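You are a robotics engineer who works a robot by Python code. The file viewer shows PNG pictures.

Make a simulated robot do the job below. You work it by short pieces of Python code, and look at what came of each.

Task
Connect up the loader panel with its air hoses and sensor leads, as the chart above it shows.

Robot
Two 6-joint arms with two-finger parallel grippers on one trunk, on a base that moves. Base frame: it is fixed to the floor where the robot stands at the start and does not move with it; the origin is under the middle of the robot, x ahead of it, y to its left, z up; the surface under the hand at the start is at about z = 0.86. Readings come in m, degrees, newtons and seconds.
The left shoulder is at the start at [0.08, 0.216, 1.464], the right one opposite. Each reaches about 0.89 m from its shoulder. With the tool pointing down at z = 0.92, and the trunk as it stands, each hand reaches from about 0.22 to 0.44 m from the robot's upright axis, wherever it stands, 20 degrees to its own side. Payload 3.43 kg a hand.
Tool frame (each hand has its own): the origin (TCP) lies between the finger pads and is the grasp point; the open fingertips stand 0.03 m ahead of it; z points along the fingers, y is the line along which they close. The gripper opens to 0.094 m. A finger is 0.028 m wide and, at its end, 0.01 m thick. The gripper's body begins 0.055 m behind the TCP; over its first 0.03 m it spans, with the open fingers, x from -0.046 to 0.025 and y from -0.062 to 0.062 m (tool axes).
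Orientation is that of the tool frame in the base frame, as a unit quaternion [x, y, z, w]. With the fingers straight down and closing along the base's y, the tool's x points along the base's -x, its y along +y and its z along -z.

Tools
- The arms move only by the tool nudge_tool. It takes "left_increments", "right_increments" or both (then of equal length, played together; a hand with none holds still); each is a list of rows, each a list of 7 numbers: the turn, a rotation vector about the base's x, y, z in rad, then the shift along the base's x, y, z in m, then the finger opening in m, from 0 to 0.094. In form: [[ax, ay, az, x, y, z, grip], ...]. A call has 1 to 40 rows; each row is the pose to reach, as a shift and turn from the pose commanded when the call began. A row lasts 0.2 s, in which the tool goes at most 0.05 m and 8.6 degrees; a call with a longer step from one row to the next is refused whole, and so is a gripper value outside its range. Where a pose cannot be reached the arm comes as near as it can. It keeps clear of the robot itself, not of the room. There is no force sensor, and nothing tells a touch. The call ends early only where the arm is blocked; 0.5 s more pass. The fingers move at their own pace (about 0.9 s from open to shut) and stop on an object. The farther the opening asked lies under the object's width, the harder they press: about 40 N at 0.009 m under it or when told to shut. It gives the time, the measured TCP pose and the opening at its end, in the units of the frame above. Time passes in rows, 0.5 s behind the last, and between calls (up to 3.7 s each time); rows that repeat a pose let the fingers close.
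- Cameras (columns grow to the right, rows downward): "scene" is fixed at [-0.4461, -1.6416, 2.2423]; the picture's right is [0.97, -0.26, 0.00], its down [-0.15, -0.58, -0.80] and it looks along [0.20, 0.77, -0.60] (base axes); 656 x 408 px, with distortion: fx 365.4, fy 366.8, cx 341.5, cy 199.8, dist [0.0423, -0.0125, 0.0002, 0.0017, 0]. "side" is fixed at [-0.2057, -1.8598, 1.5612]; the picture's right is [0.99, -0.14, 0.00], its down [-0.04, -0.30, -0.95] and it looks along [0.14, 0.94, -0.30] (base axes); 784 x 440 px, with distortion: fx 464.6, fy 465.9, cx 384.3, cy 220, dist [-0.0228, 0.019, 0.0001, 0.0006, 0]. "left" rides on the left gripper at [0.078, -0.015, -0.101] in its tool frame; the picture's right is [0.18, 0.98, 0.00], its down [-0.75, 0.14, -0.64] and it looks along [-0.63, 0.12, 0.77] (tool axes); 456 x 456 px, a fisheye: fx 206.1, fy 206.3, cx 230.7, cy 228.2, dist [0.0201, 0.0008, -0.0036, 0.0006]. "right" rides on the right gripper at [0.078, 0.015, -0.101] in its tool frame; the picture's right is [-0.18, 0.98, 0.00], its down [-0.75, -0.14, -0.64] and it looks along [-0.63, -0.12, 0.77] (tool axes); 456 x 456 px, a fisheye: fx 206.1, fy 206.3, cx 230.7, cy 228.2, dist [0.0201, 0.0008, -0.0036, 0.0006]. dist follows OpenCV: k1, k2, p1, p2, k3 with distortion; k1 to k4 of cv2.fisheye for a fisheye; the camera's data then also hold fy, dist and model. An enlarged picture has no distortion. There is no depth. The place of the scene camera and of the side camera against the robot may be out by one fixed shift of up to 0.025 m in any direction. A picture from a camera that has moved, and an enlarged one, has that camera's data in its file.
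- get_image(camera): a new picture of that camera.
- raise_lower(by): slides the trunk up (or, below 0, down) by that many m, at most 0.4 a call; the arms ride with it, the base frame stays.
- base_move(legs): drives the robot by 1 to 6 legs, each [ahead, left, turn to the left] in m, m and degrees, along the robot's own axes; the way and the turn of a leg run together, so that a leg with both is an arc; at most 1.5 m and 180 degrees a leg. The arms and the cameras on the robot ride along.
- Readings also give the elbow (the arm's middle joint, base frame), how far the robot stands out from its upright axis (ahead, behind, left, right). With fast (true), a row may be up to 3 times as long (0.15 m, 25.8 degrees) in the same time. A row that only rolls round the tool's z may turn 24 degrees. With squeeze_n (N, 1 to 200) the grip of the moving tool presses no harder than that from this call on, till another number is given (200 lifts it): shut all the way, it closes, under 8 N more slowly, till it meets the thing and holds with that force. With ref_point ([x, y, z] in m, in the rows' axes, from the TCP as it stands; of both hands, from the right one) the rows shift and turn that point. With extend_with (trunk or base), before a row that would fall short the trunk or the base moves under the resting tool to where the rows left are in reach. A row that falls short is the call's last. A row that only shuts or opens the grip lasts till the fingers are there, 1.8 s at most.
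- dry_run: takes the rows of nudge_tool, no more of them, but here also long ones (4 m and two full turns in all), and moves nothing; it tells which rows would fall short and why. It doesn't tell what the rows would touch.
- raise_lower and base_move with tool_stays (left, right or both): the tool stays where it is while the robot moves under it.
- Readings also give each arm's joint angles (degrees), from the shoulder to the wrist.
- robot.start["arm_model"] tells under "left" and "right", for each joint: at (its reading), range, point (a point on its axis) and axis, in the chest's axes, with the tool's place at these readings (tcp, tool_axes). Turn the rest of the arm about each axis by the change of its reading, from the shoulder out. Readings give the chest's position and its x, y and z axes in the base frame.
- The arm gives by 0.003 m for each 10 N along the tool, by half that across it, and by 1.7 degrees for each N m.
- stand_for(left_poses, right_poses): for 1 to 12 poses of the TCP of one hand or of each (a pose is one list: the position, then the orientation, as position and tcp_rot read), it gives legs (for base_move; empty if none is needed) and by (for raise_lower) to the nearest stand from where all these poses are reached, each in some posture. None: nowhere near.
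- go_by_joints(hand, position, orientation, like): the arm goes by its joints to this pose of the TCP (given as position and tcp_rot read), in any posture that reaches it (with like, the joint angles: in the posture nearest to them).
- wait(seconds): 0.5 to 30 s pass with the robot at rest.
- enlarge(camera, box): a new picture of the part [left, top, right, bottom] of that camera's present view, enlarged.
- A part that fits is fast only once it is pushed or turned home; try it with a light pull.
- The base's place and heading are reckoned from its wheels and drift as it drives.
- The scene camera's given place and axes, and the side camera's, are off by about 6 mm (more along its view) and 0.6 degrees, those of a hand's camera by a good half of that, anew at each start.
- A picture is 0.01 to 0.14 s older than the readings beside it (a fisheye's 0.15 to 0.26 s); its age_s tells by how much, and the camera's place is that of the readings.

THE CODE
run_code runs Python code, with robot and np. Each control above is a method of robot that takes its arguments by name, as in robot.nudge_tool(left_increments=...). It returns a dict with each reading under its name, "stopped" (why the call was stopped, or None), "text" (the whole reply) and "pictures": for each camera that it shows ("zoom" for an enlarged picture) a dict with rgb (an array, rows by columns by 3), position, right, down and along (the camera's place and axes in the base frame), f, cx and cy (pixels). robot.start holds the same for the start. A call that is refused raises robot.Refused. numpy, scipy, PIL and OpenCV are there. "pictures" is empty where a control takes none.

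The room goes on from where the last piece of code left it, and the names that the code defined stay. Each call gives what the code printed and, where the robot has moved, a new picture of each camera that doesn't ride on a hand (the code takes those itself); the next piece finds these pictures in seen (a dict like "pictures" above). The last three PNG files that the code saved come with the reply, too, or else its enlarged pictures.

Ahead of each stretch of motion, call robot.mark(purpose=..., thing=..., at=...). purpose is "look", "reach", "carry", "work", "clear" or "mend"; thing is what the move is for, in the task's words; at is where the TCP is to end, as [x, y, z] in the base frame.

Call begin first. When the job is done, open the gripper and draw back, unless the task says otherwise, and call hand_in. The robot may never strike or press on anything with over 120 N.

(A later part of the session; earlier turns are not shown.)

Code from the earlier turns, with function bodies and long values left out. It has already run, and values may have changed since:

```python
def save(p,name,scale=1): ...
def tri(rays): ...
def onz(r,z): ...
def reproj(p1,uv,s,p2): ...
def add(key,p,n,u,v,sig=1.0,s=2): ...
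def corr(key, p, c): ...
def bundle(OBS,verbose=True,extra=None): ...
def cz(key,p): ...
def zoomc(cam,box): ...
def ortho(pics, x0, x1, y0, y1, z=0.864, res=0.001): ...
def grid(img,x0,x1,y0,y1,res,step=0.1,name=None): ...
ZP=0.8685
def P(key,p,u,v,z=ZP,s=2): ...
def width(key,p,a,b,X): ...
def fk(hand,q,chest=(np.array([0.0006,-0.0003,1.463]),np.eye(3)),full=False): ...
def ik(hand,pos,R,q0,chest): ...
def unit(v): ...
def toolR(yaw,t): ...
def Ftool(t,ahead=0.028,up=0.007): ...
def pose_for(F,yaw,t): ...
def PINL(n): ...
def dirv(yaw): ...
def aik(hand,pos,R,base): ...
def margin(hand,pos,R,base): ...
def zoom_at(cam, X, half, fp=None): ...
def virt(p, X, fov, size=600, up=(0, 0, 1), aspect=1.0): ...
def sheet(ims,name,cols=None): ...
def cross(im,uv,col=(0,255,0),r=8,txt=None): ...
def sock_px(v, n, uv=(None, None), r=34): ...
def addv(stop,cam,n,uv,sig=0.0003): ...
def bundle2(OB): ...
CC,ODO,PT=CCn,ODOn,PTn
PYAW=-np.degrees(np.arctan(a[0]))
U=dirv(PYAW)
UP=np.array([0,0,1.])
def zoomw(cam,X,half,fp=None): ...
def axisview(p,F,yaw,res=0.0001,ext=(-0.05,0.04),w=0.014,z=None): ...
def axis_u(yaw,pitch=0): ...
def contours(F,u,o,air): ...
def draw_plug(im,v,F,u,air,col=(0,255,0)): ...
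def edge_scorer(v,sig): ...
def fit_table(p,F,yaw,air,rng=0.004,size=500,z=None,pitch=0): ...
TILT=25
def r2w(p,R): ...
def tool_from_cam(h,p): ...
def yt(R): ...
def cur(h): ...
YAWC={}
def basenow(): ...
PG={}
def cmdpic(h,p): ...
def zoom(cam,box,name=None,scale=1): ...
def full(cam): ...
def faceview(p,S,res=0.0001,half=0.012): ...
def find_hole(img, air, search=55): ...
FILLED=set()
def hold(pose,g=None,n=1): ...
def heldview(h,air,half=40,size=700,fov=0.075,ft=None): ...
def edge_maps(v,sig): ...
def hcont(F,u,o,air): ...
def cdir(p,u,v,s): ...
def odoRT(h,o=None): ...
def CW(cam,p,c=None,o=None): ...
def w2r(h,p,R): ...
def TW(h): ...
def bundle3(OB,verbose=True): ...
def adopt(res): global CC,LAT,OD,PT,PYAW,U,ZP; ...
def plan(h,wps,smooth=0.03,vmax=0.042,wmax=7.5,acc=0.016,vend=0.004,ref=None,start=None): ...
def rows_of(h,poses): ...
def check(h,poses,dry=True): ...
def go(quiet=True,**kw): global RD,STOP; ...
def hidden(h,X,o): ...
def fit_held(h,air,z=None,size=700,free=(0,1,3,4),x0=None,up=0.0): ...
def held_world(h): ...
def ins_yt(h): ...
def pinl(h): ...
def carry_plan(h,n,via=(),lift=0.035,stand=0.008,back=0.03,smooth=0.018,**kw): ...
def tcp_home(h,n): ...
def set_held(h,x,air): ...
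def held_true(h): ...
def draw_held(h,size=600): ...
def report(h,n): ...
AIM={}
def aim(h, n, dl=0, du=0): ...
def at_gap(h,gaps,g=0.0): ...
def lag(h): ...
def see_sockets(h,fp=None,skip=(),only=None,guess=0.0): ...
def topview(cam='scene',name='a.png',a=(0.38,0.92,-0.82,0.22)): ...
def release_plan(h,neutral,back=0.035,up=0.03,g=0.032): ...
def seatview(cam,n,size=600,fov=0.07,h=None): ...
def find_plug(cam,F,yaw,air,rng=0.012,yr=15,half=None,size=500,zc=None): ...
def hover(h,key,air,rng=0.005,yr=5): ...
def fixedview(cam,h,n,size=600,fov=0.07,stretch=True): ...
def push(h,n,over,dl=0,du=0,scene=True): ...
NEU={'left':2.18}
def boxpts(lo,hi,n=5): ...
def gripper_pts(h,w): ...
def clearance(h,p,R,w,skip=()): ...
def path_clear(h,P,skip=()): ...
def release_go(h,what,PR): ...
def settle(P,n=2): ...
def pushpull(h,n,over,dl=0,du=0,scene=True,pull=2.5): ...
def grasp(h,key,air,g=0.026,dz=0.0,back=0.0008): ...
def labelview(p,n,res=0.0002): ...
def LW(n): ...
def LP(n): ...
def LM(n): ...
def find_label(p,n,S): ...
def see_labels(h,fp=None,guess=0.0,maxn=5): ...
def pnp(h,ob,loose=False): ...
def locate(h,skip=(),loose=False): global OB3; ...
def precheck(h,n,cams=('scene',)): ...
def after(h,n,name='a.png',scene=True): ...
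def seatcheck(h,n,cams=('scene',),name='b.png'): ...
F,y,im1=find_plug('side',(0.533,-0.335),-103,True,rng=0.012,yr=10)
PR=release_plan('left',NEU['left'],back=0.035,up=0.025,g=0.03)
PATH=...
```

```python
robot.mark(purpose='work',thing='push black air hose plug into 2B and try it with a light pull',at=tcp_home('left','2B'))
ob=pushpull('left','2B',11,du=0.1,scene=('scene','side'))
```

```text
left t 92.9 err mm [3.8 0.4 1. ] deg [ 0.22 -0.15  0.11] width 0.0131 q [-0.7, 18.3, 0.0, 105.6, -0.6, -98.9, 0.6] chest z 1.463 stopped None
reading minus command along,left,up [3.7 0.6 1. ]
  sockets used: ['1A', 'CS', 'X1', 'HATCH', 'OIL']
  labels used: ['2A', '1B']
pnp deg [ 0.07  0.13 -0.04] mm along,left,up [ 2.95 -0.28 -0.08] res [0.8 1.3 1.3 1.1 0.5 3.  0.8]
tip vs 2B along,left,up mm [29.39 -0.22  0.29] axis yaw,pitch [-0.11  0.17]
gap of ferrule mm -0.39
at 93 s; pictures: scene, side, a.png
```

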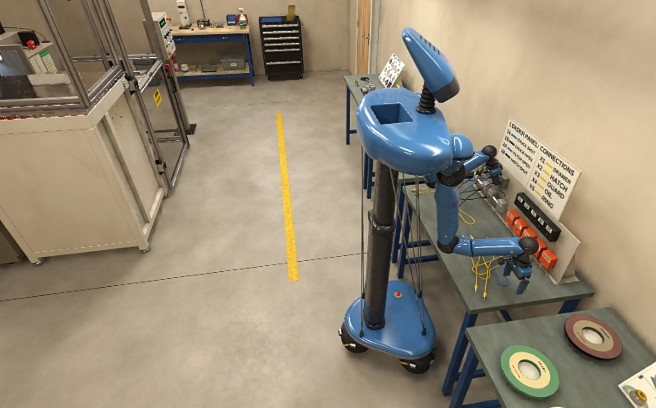

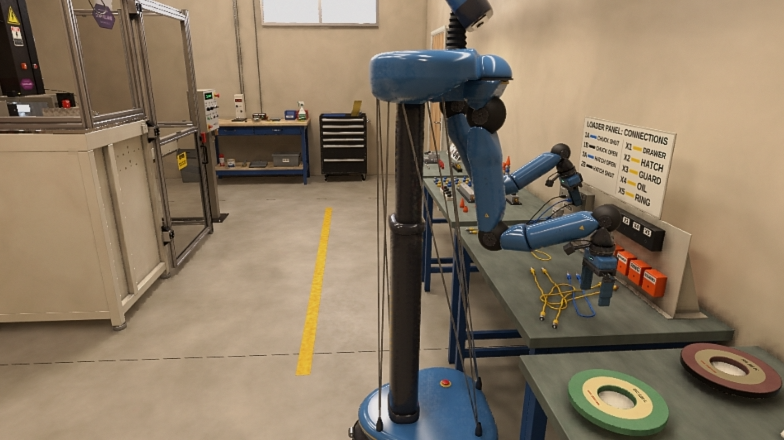

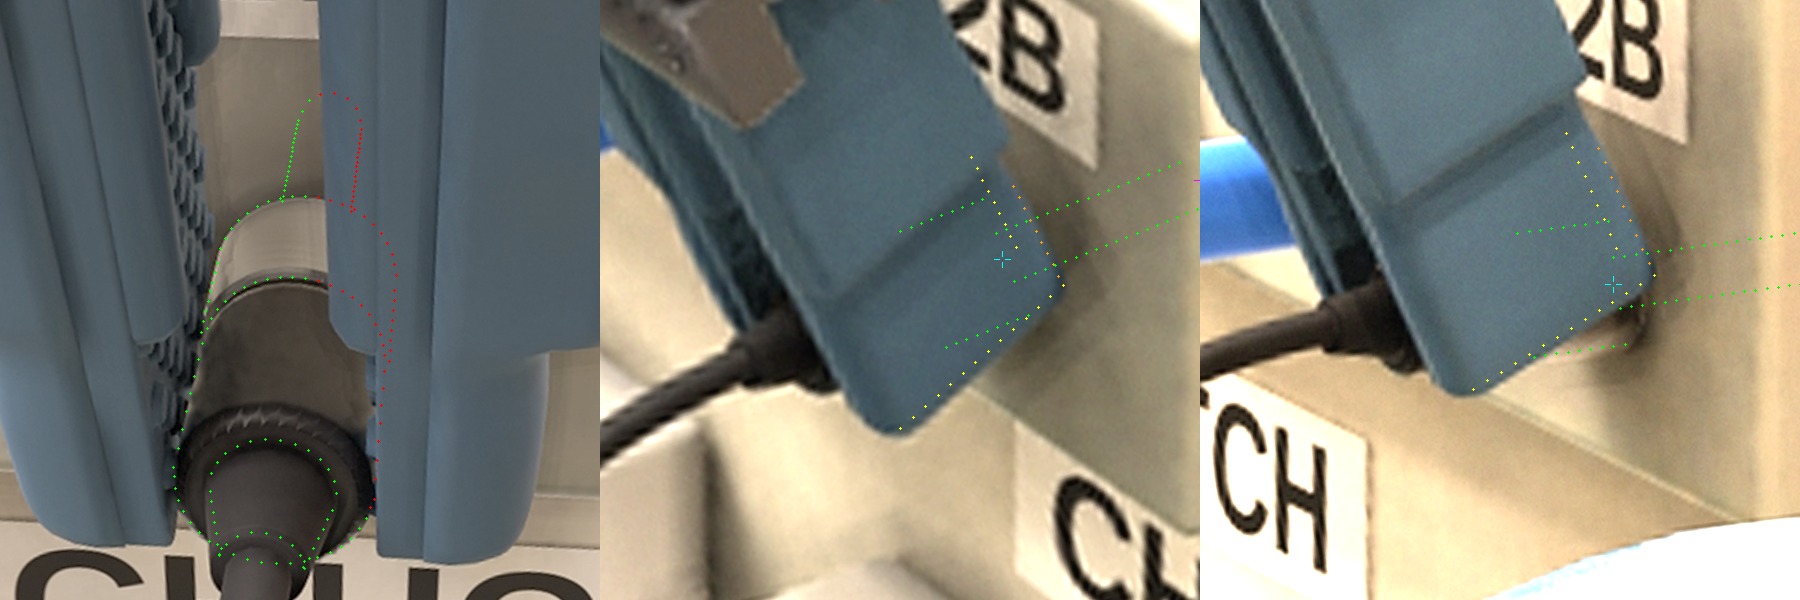

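```python
FILLED.add('2B')
a=at_gap('left',[NEU['left']]); PR=a+hold(a[0],0.03); S=PT['2B']
PR+=plan('left',[(S-0.035*U+0.025*UP,PYAW,27,0.03),(np.array([0.70,-0.12,1.10]),PYAW,33,0.03)],start=PR[-1],smooth=0.015,acc=0.012); PR=settle(PR,1)
check('left',PR); release_go('left','black air hose plug in 2B',PR); seatcheck('left','2B',('side',))
fp=full('left'); save(dict(rgb=np.rot90(fp['rgb'],2)),'a.png',2)
F,y,im1=find_plug('side',(0.626,-0.339),83,False,rng=0.006,yr=5); PG['Ye2']=(F,y)
F,y,im2=find_plug('scene',(0.626,-0.339),83,False,rng=0.006,yr=5); sheet([im1,im2],'c.png')
```

```text
left 11 rows; least joint margin 5.3 at row 9 [   5.   -7.    0.  142.    3. -101.   -4.]
every row is in reach
left t 95.7 err mm [ 0.7 -1.3  0.1] deg [-0.05  0.09  0.01] width 0.0302 q [4.7, -7.5, 0.0, 141.6, 2.6, -101.2, -3.4] chest z 1.4635 stopped None
  sockets used: ['1A', 'CS', 'X1', 'X2', 'X3', 'X4', 'HATCH', 'OIL', 'DRAWER']
  labels used: ['2A', 'CO']
pnp deg [-0.01  0.16  0.05] mm along,left,up [ 0.96 -1.64 -0.21] res [0.6 1.2 1.  0.8 0.8 0.7 1.8 0.6 0.5 0.8 0.7]
side plug [ 0.6255 -0.3393  0.8666] 84.3
scene plug [ 0.6262 -0.3395  0.8666] 82.3
at 96 s; pictures: scene, side, b.png, a.png, c.png
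```

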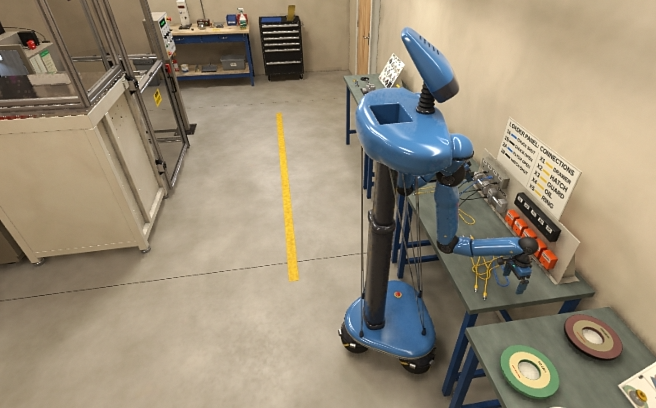

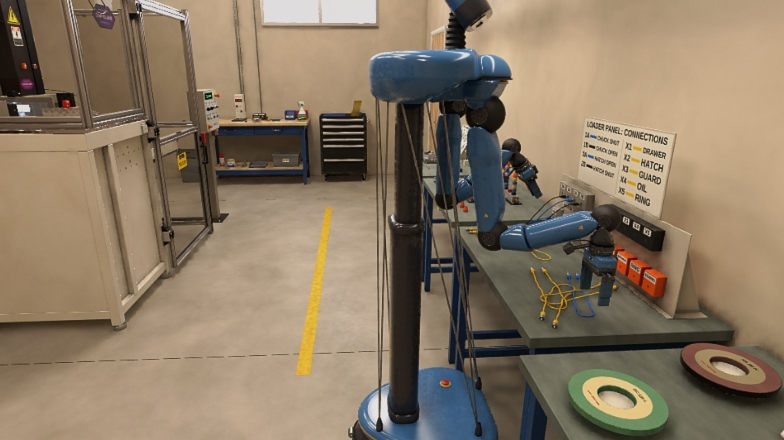

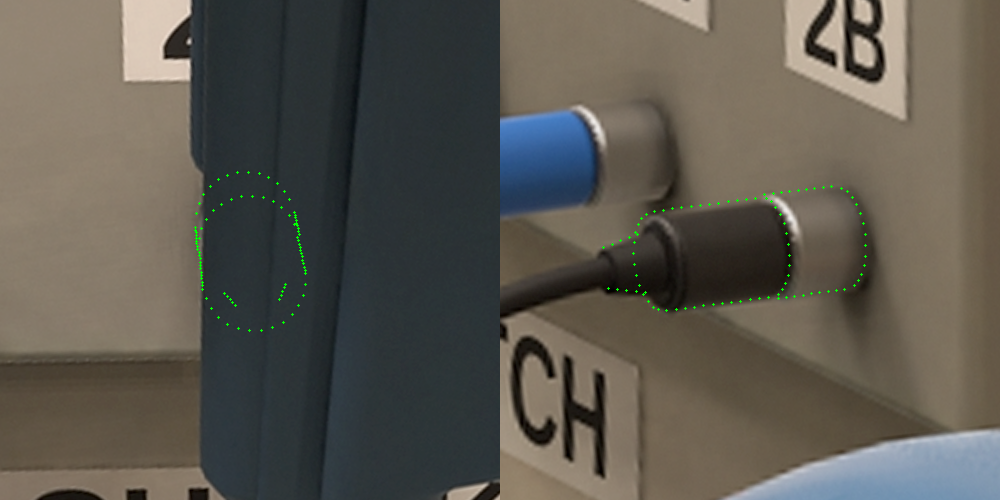

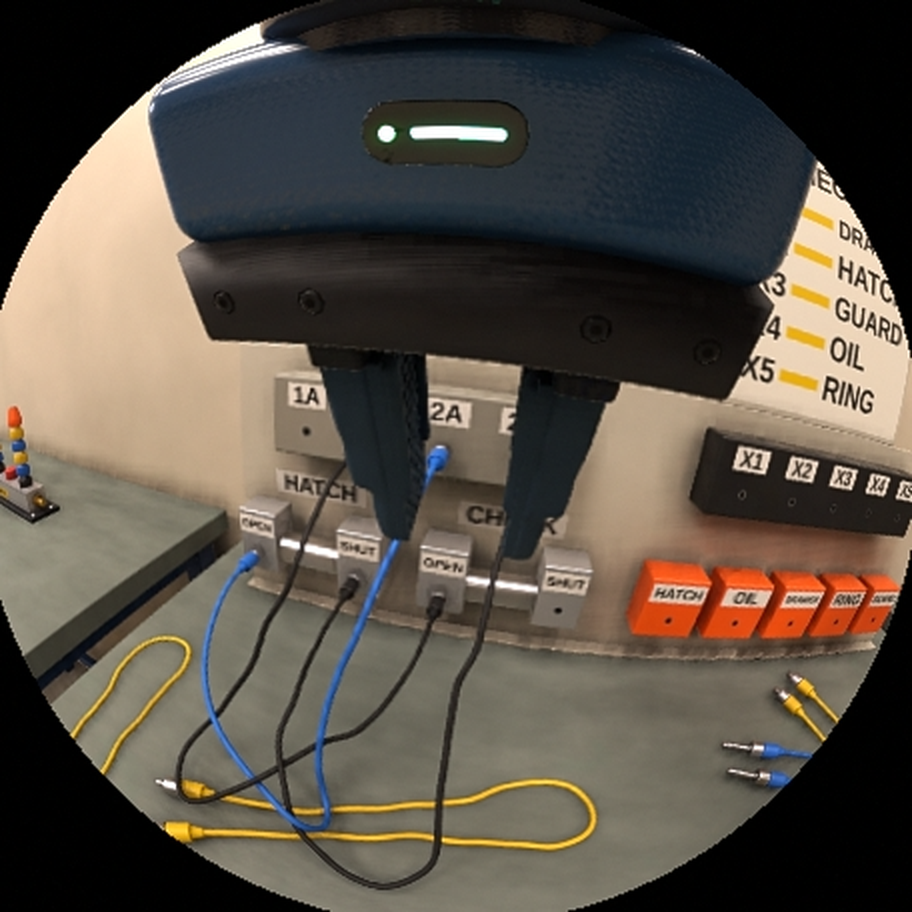

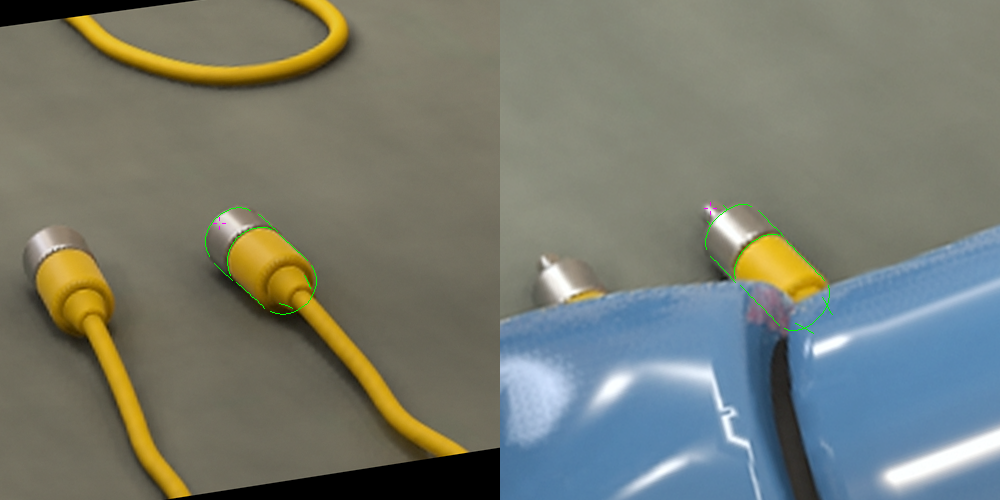

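```python
YAWC['right']=-4.0; F=np.array([0.6258,-0.3394,ZP]); y=83.3; PG['Ye2']=(F,y)
PATH=settle(plan('right',[(np.array([0.635,-0.55,0.96]),35,18,0.03),(F+[0,-0.01,0.06],y,TILT,0.03),(F+[0,0,0.04],y,TILT,0.03)],smooth=0.03,acc=0.013,vend=0.002),1)
robot.mark(purpose='reach',thing='sensor lead plug',at=pose_for(F,y,TILT)[0].tolist())
if check('right',PATH): go(right=PATH); hover('right','Ye2',False); locate('right')
```

```text
right 18 rows; least joint margin 0.4 at row 0 [  33.    1.    0.  114.   -0. -115.   34.]
every row is in reach
right t 99.6 err mm [-0.4  0.7  2.1] deg [-0.13 -0.21 -0.13] width 0.0308 q [-19.8, -2.5, 0.0, 102.7, 22.8, -90.0, -65.5] chest z 1.4635 stopped None
right plug [ 0.6269 -0.3401  0.8666] 83.9
moved by [ 1.1 -0.7  0. ] 0.6
  sockets used: ['HATCH', 'OIL']
  labels used: ['HATCH']
pnp deg [-0.23 -0.18  0.08] mm along,left,up [-0.41 -0.17  0.97] res [0.6 1.  0.7]
at 100 s; pictures: scene, side, a.png
```

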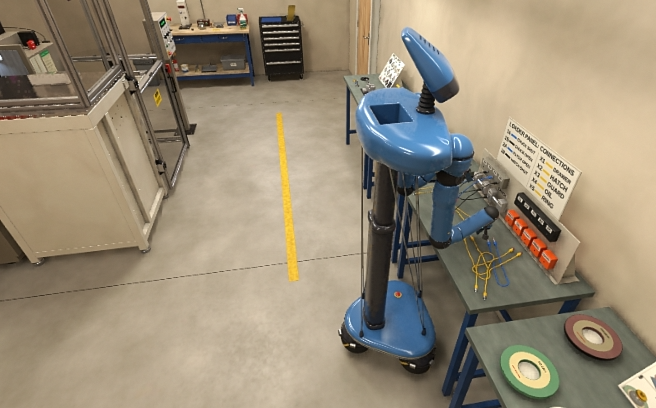

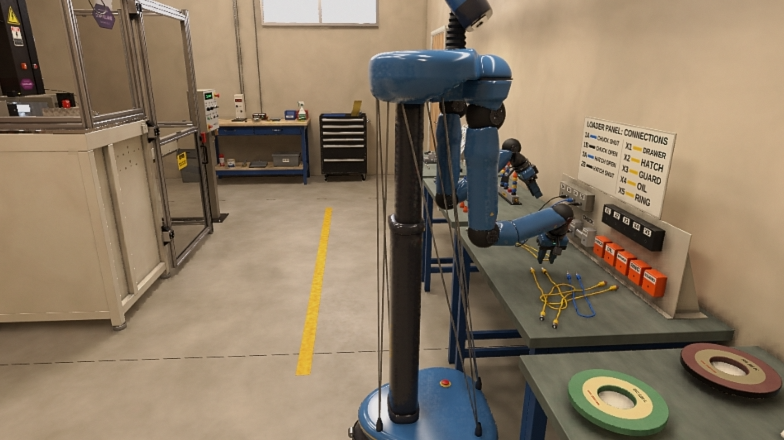

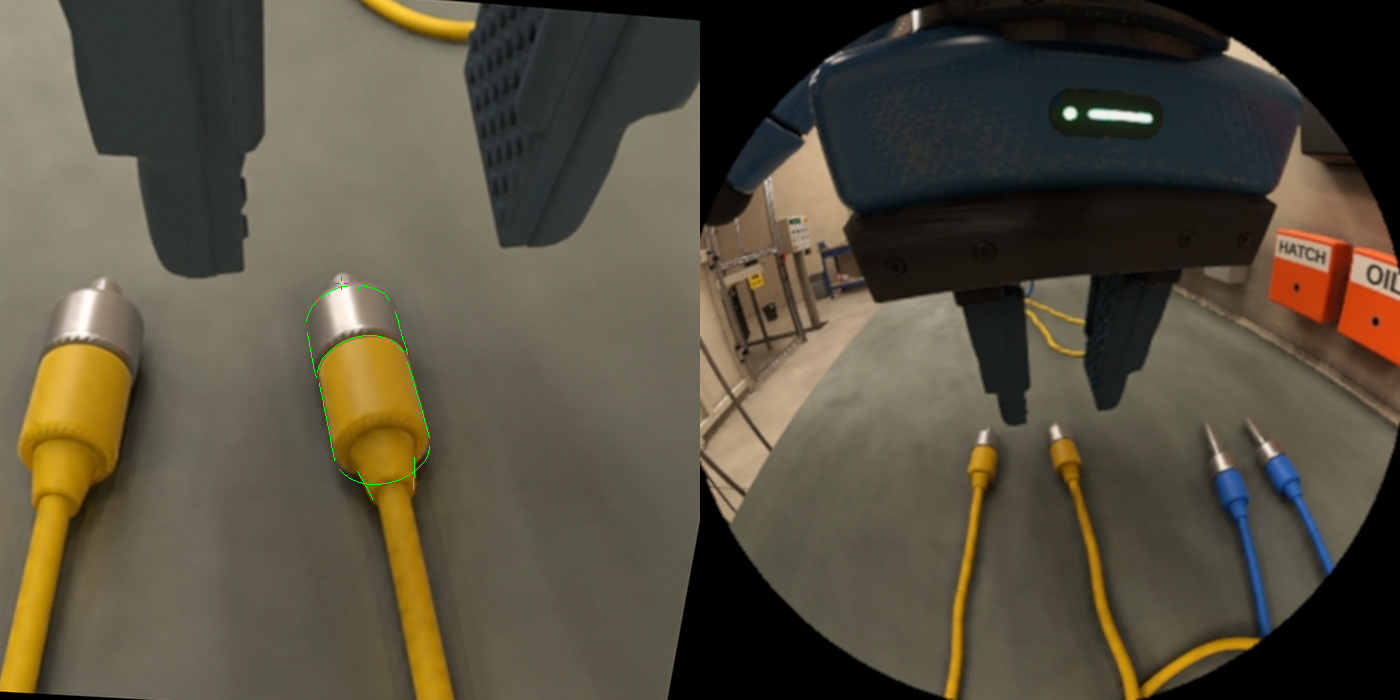

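```python
PG['Ye2']=(np.array([0.6266,-0.3393,ZP]),83.7)
grasp('right','Ye2',False,g=0.03,dz=-0.001,back=0.0015); lag('right'); ob=locate('right')
F,u=held_true('right'); print('plug height by pnp',F[2]-ZP)
```

```text
right t 101.7 err mm [-1.4 -0.1  1.2] deg [-0.13  0.02 -0.06] width 0.0125 q [-19.3, -2.1, 0.0, 95.0, 23.2, -83.8, -69.3] chest z 1.4635 stopped None
held right along,left,up mm, yaw,pitch deg [ 1.56  0.04  0.2  -1.87 -0.04] score 2.289
reading minus command along,left,up [-1.4 -0.2  1.2]
  sockets used: ['HATCH']
  labels used: ['HATCH']
pnp deg [-0.  -0.2 -0. ] mm along,left,up [0.1  0.01 1.02] res [0.4 0.6]
plug height by pnp 0.00021468195048945926
at 102 s; pictures: scene, side, a.png
```

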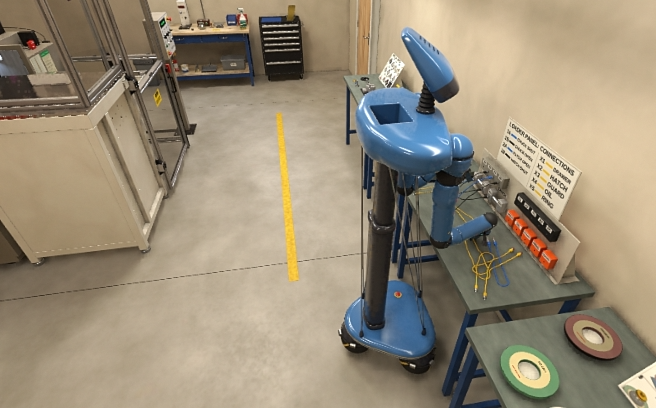

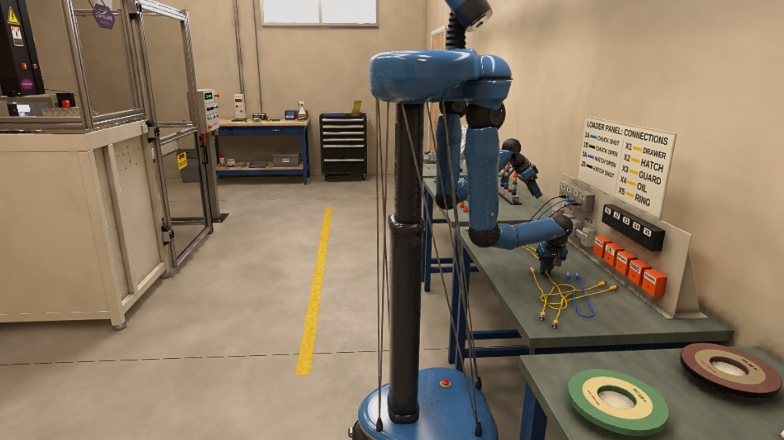

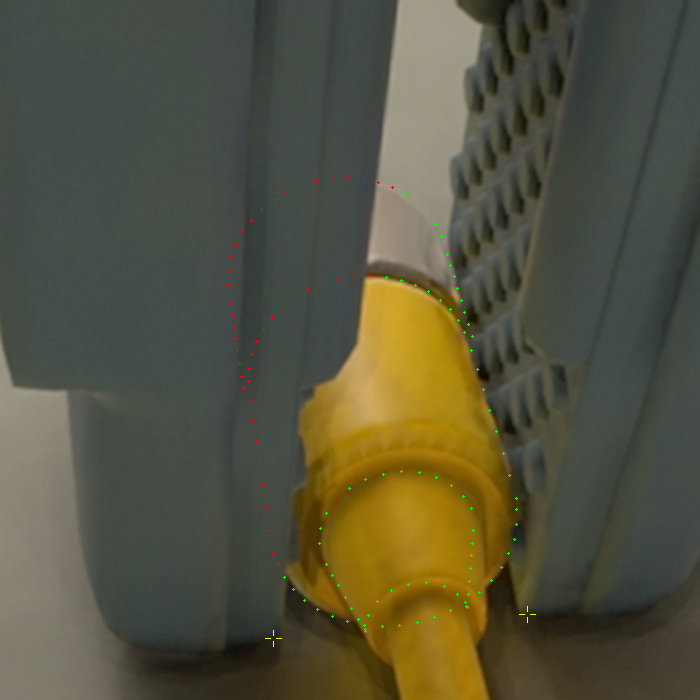

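```python
im1=fit_held('right',False,up=0.0,free=(0,1),x0=[1.5,0,0,0,0.6],size=750)
im2=fit_held('right',False,up=0.0,free=(0,1,3),x0=[1.5,0,0,0,0.6],size=750)
sheet([im1,im2],'a.png')
p,R=TW('right'); zfr=zoom_at('right',p+R@np.array([0.01,0.001,0.02]),30); save(dict(rgb=(255*(zfr['rgb']/255.)**0.65).astype(np.uint8)),'b.png',2)
```

```text
held right along,left,up mm, yaw,pitch deg [1.92 0.05 0.   0.   0.6 ] score 2.217
held right along,left,up mm, yaw,pitch deg [ 1.8  -0.02  0.   -1.75  0.6 ] score 2.277
at 102 s; pictures: a.png, b.png
```

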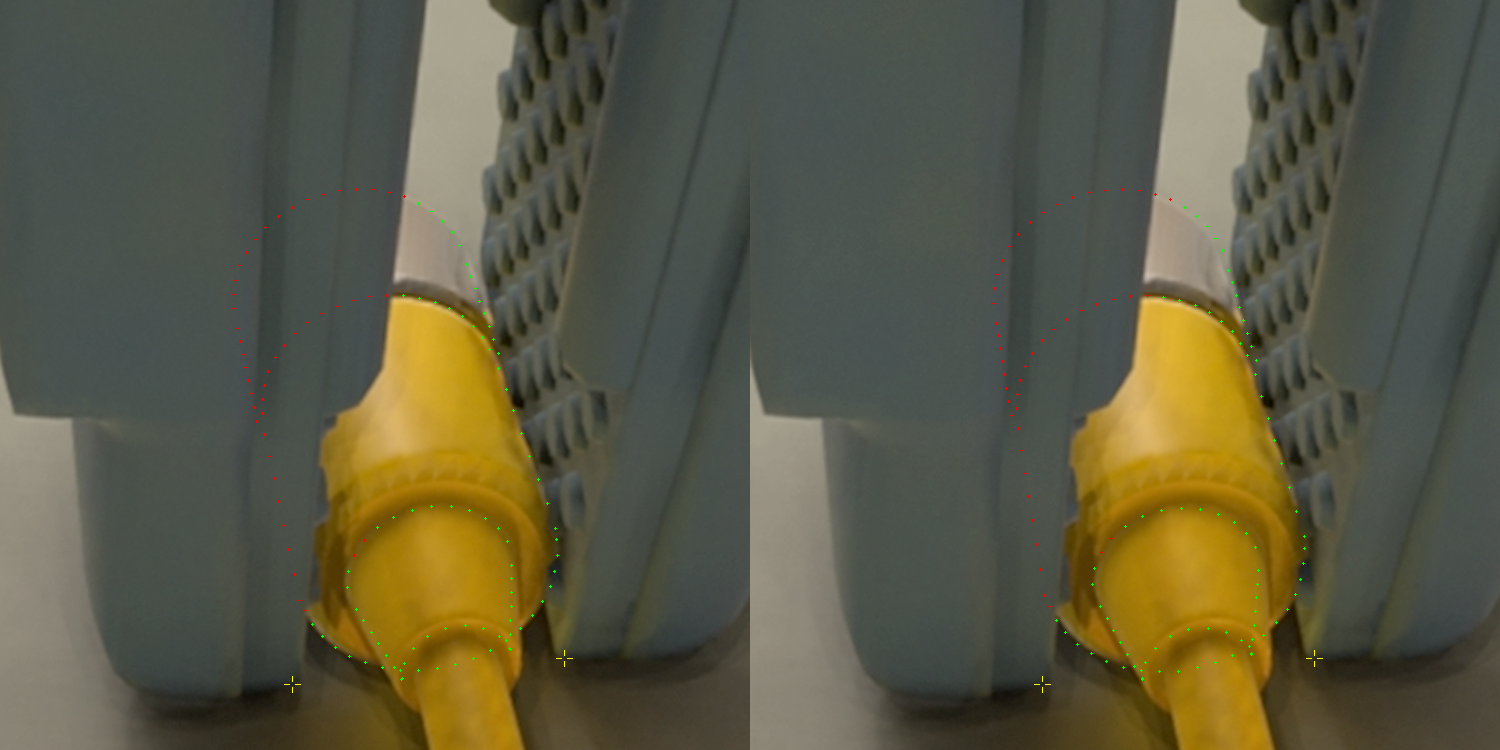

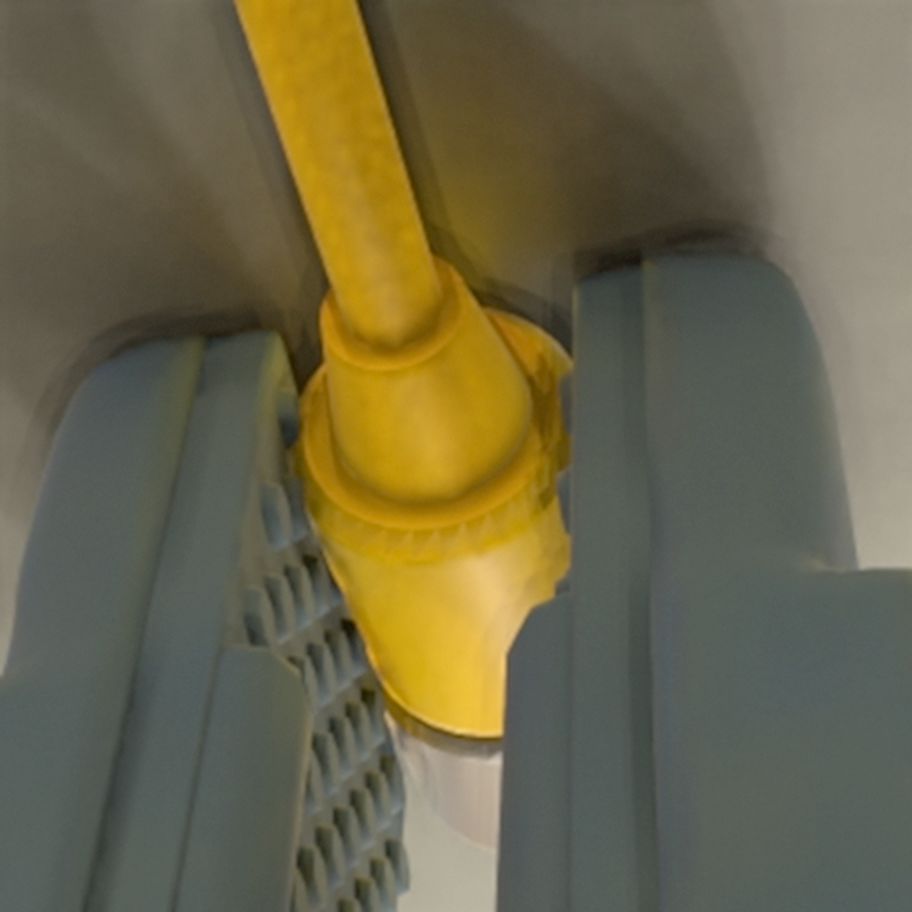

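```python
set_held('right',[1.9,-0.15,0.0,0.0,0.6],False)
robot.mark(purpose='carry',thing='sensor lead plug to GUARD',at=tcp_home('right','GUARD'))
PATH=settle(carry_plan('right','GUARD',via=[((0.665,-0.385,0.97),62),((0.735,-0.52,1.0),22),((0.77,-0.63,0.95),0)],lift=0.04,back=0.025,smooth=0.022,acc=0.011,vend=0.002),2); path_clear('right',PATH)
if check('right',PATH): go(right=PATH); precheck('right','GUARD',('scene','side')); im=topview('side','b.png')
```

```text
clear mm: {'low': (np.float64(21.5), 17)}
right 20 rows; least joint margin 19.5 at row 5 [-12.  -2.   0. 114. -18. -96.  45.]
every row is in reach
right t 106.2 err mm [ 1.5  0.6 -0.1] deg [-0.19 -0.08 -0.18] width 0.0125 q [8.7, 10.8, 0.0, 91.0, 3.4, -77.7, -8.6] chest z 1.4635 stopped None
reading minus command along,left,up [ 1.4  0.7 -0.1]
  sockets used: ['X4', 'OIL', 'DRAWER', 'RING']
  labels used: ['RING', 'DRAWER']
pnp deg [-0.12 -0.02 -0.03] mm along,left,up [0.77 0.21 0.07] res [0.5 0.  0.3 0.4 0.2 0. ]
tip vs GUARD along,left,up mm [-7.22  0.14  0.09] axis yaw,pitch [-0.03  0.03]
at 106 s; pictures: scene, side, a.png, b.png
```

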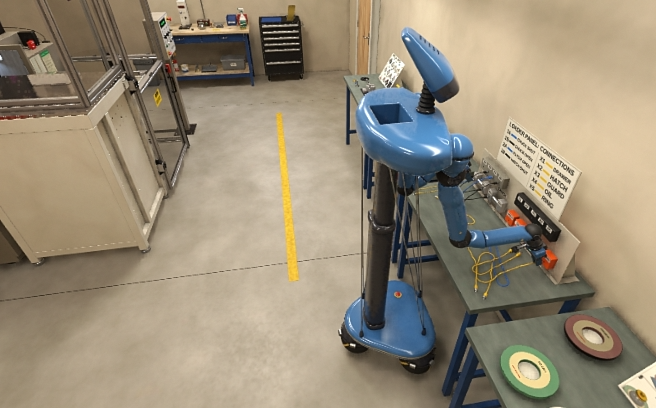

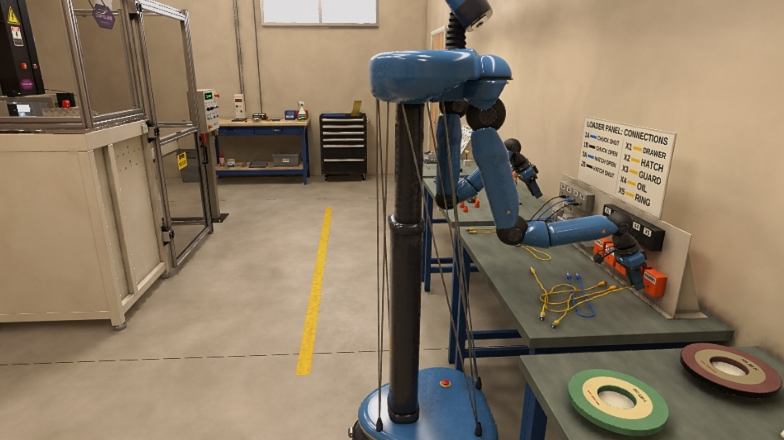

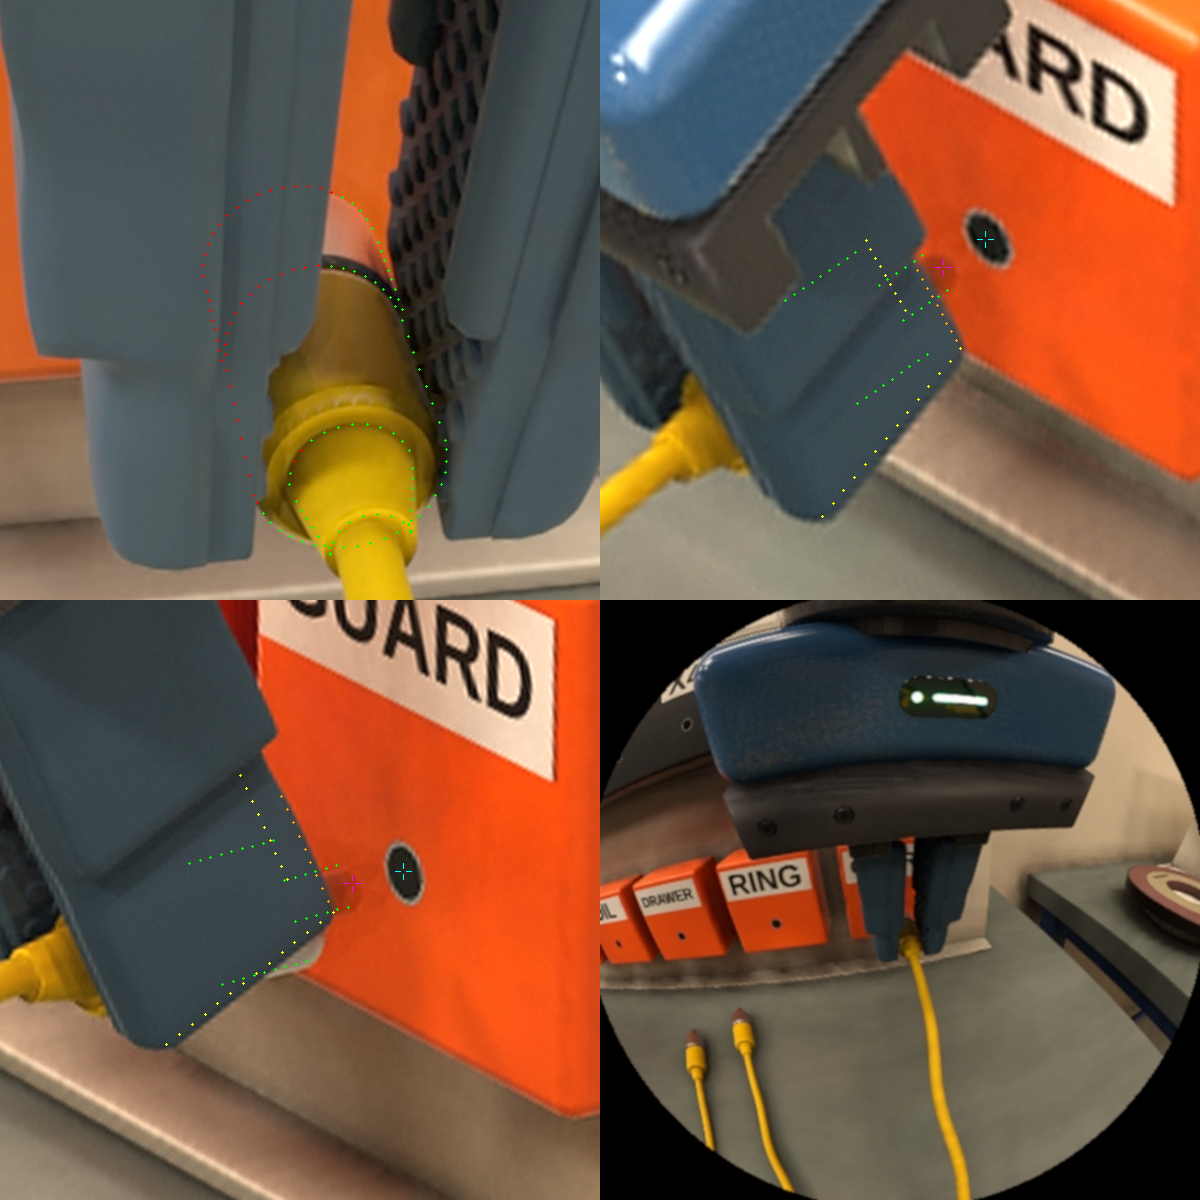

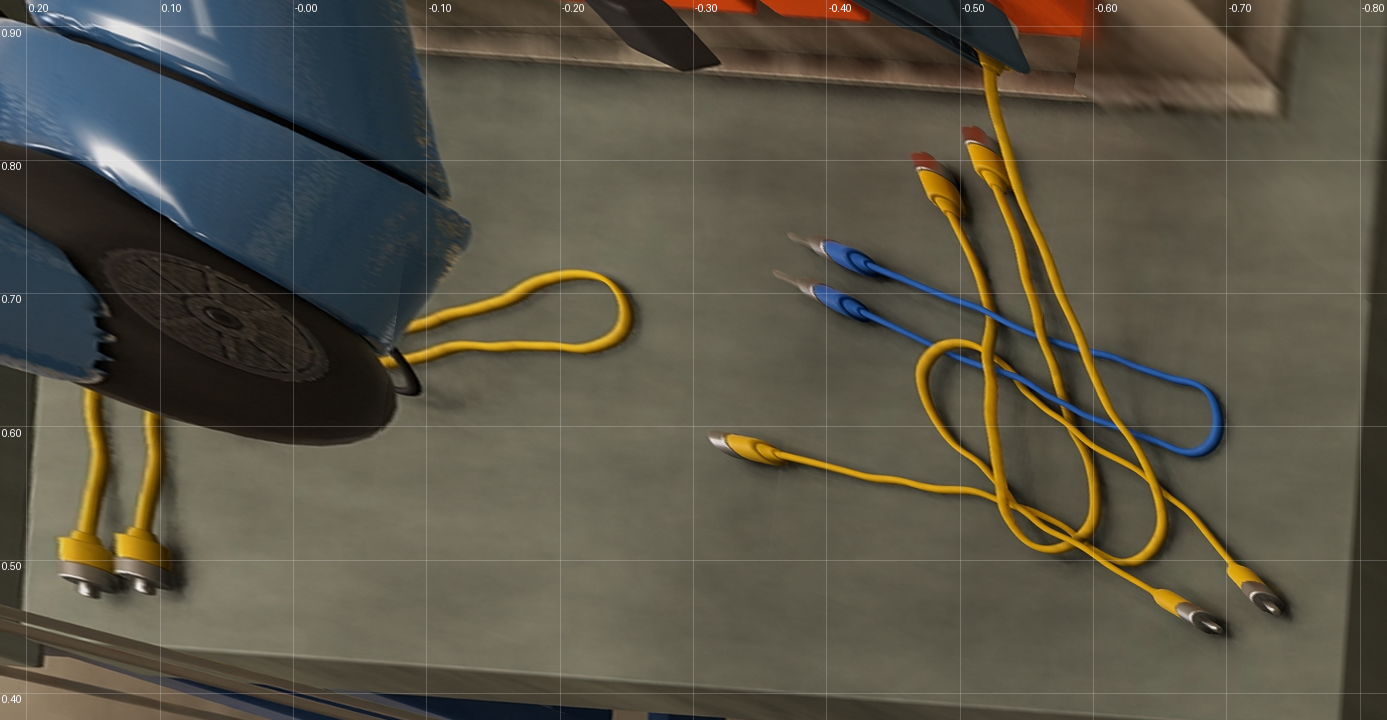

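```python
robot.mark(purpose='work',thing='push sensor lead plug into GUARD',at=tcp_home('right','GUARD'))
ob=pushpull('right','GUARD',5,du=0.4,scene=('scene','side'),pull=0)
```

```text
right t 108.3 err mm [-4.5  0.   0.6] deg [-0.14  0.7  -0.32] width 0.0125 q [8.3, 14.2, 0.0, 86.5, 3.1, -77.3, -8.1] chest z 1.463 stopped None
reading minus command along,left,up [-4.5 -0.3  0.6]
  sockets used: ['X4', 'DRAWER', 'RING']
  labels used: ['RING', 'DRAWER']
pnp deg [0.04 0.17 0.04] mm along,left,up [-3.98  0.39 -0.43] res [0.3 1.1 0.2 1.  1.6]
tip vs GUARD along,left,up mm [ 9.94  0.3  -0.24] axis yaw,pitch [ 0.07 -0.2 ]
gap of ferrule mm -0.94
at 108 s; pictures: scene, side, a.png
```

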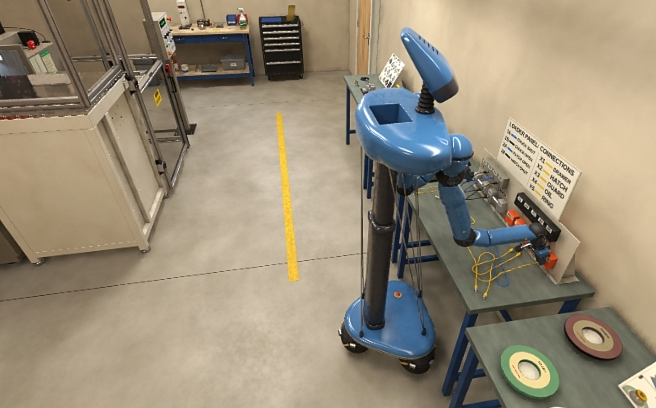

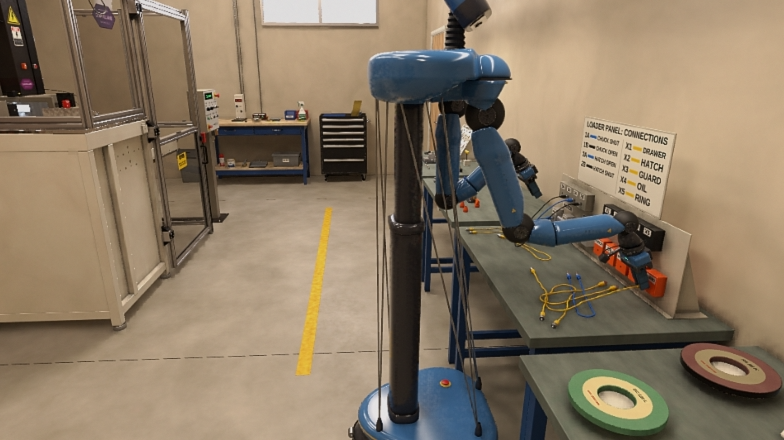

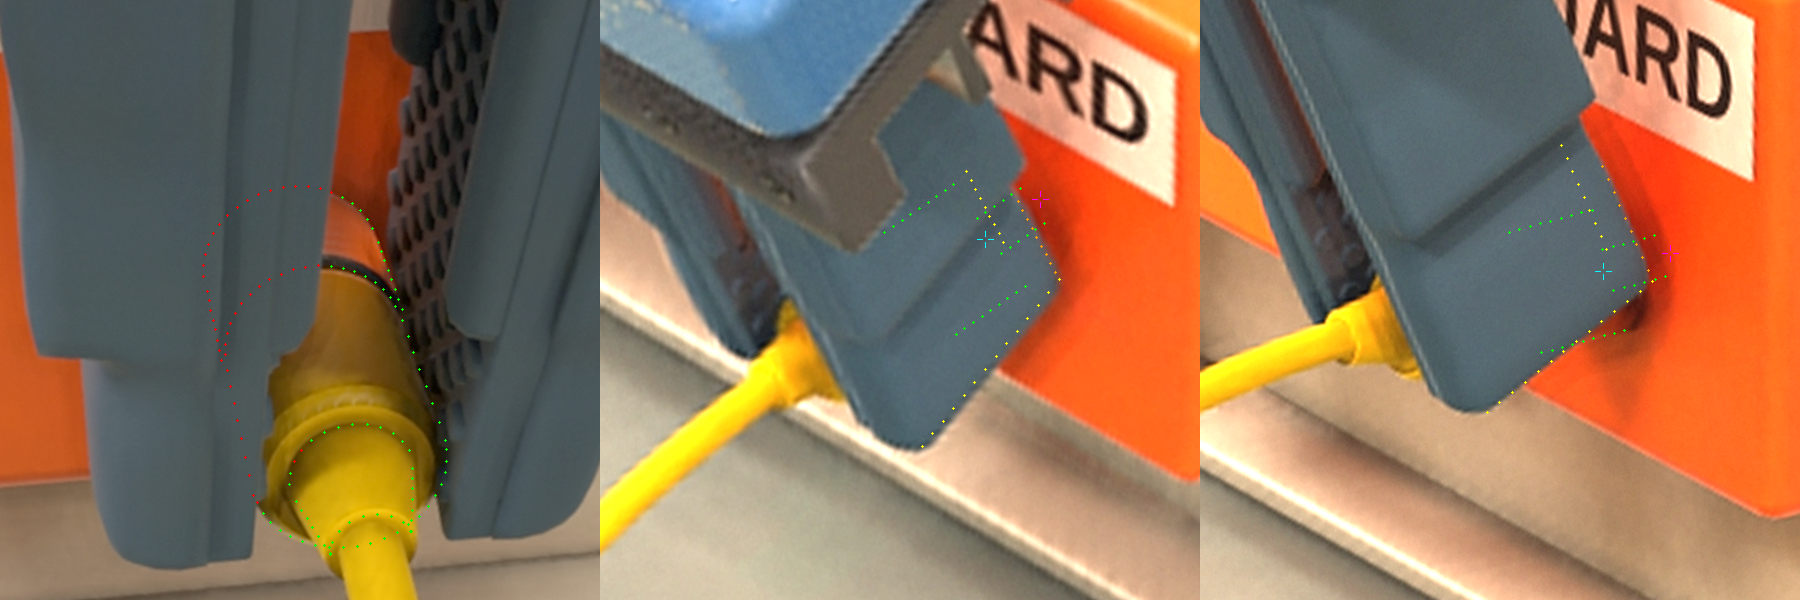

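```python
go(right=at_gap('right',[NEU['right']-8]*3)); ob=after('right','GUARD',scene=('scene','side'))
```

```text
right t 109.0 err mm [-7.3  0.1  0.7] deg [-0.13  0.95 -0.32] width 0.0125 q [8.3, 14.5, 0.0, 86.1, 3.2, -77.4, -8.2] chest z 1.4628 stopped None
reading minus command along,left,up [-7.3 -0.4  0.7]
  sockets used: ['X4', 'DRAWER', 'RING']
  labels used: ['RING', 'DRAWER']
pnp deg [0.1  0.26 0.12] mm along,left,up [-6.91  0.35 -0.42] res [0.7 1.  0.  1.2 0.5]
tip vs GUARD along,left,up mm [ 9.97  0.34 -0.3 ] axis yaw,pitch [ 0.14 -0.29]
gap of ferrule mm -0.97
at 109 s; pictures: scene, side, a.png
```

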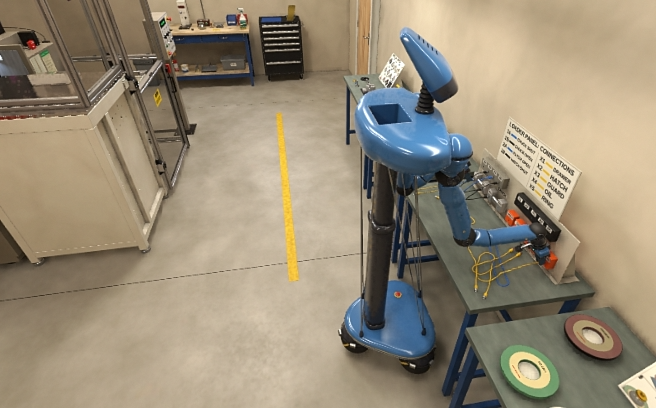

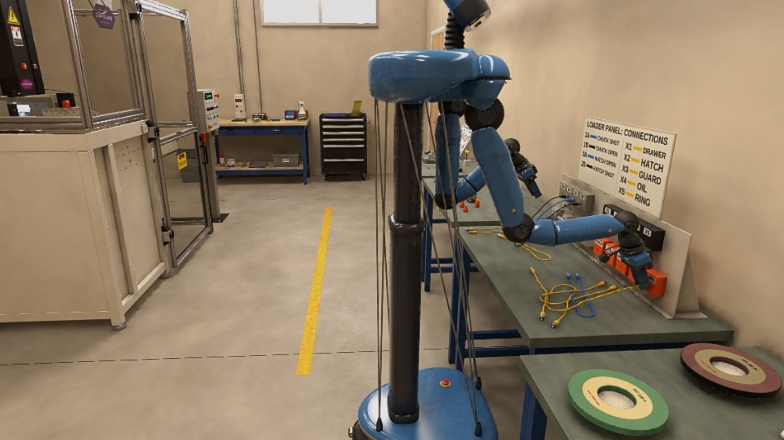

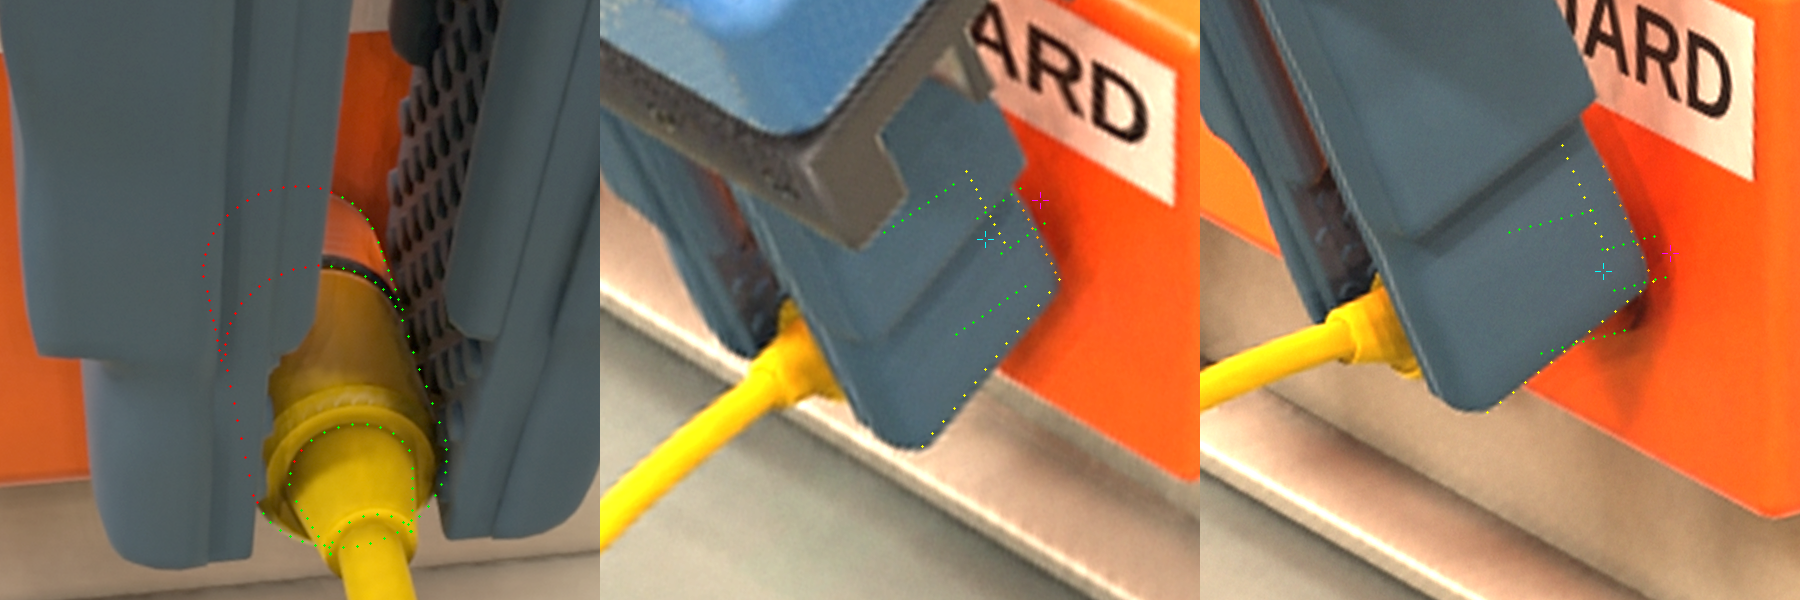

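```python
robot.mark(purpose='work',thing='light pull on the plug in GUARD',at=AIM['right'][0].tolist())
NEU['right']-=0.95
go(right=at_gap('right',[NEU['right']-3,NEU['right'],NEU['right']+2,NEU['right']+2])); ob=after('right','GUARD',scene=('scene','side'))
im=topview('side','b.png'); save(dict(rgb=np.rot90(full('right')['rgb'],2)),'c.png',2)
```

```text
right t 109.9 err mm [ 1.3 -0.4  0.4] deg [-0.18  0.23 -0.21] width 0.0125 q [8.4, 13.5, 0.0, 87.5, 3.2, -77.0, -8.3] chest z 1.4633 stopped None
reading minus command along,left,up [ 1.4 -0.3  0.4]
  sockets used: ['X4', 'DRAWER', 'RING']
  labels used: ['RING', 'DRAWER']
pnp deg [-0.08  0.02 -0.01] mm along,left,up [ 1.67  0.41 -0.27] res [0.2 0.7 0.  0.5 1.8]
tip vs GUARD along,left,up mm [9.61 0.23 0.02] axis yaw,pitch [ 0.02 -0.05]
gap of ferrule mm -0.61
at 110 s; pictures: scene, side, a.png, b.png, c.png
```

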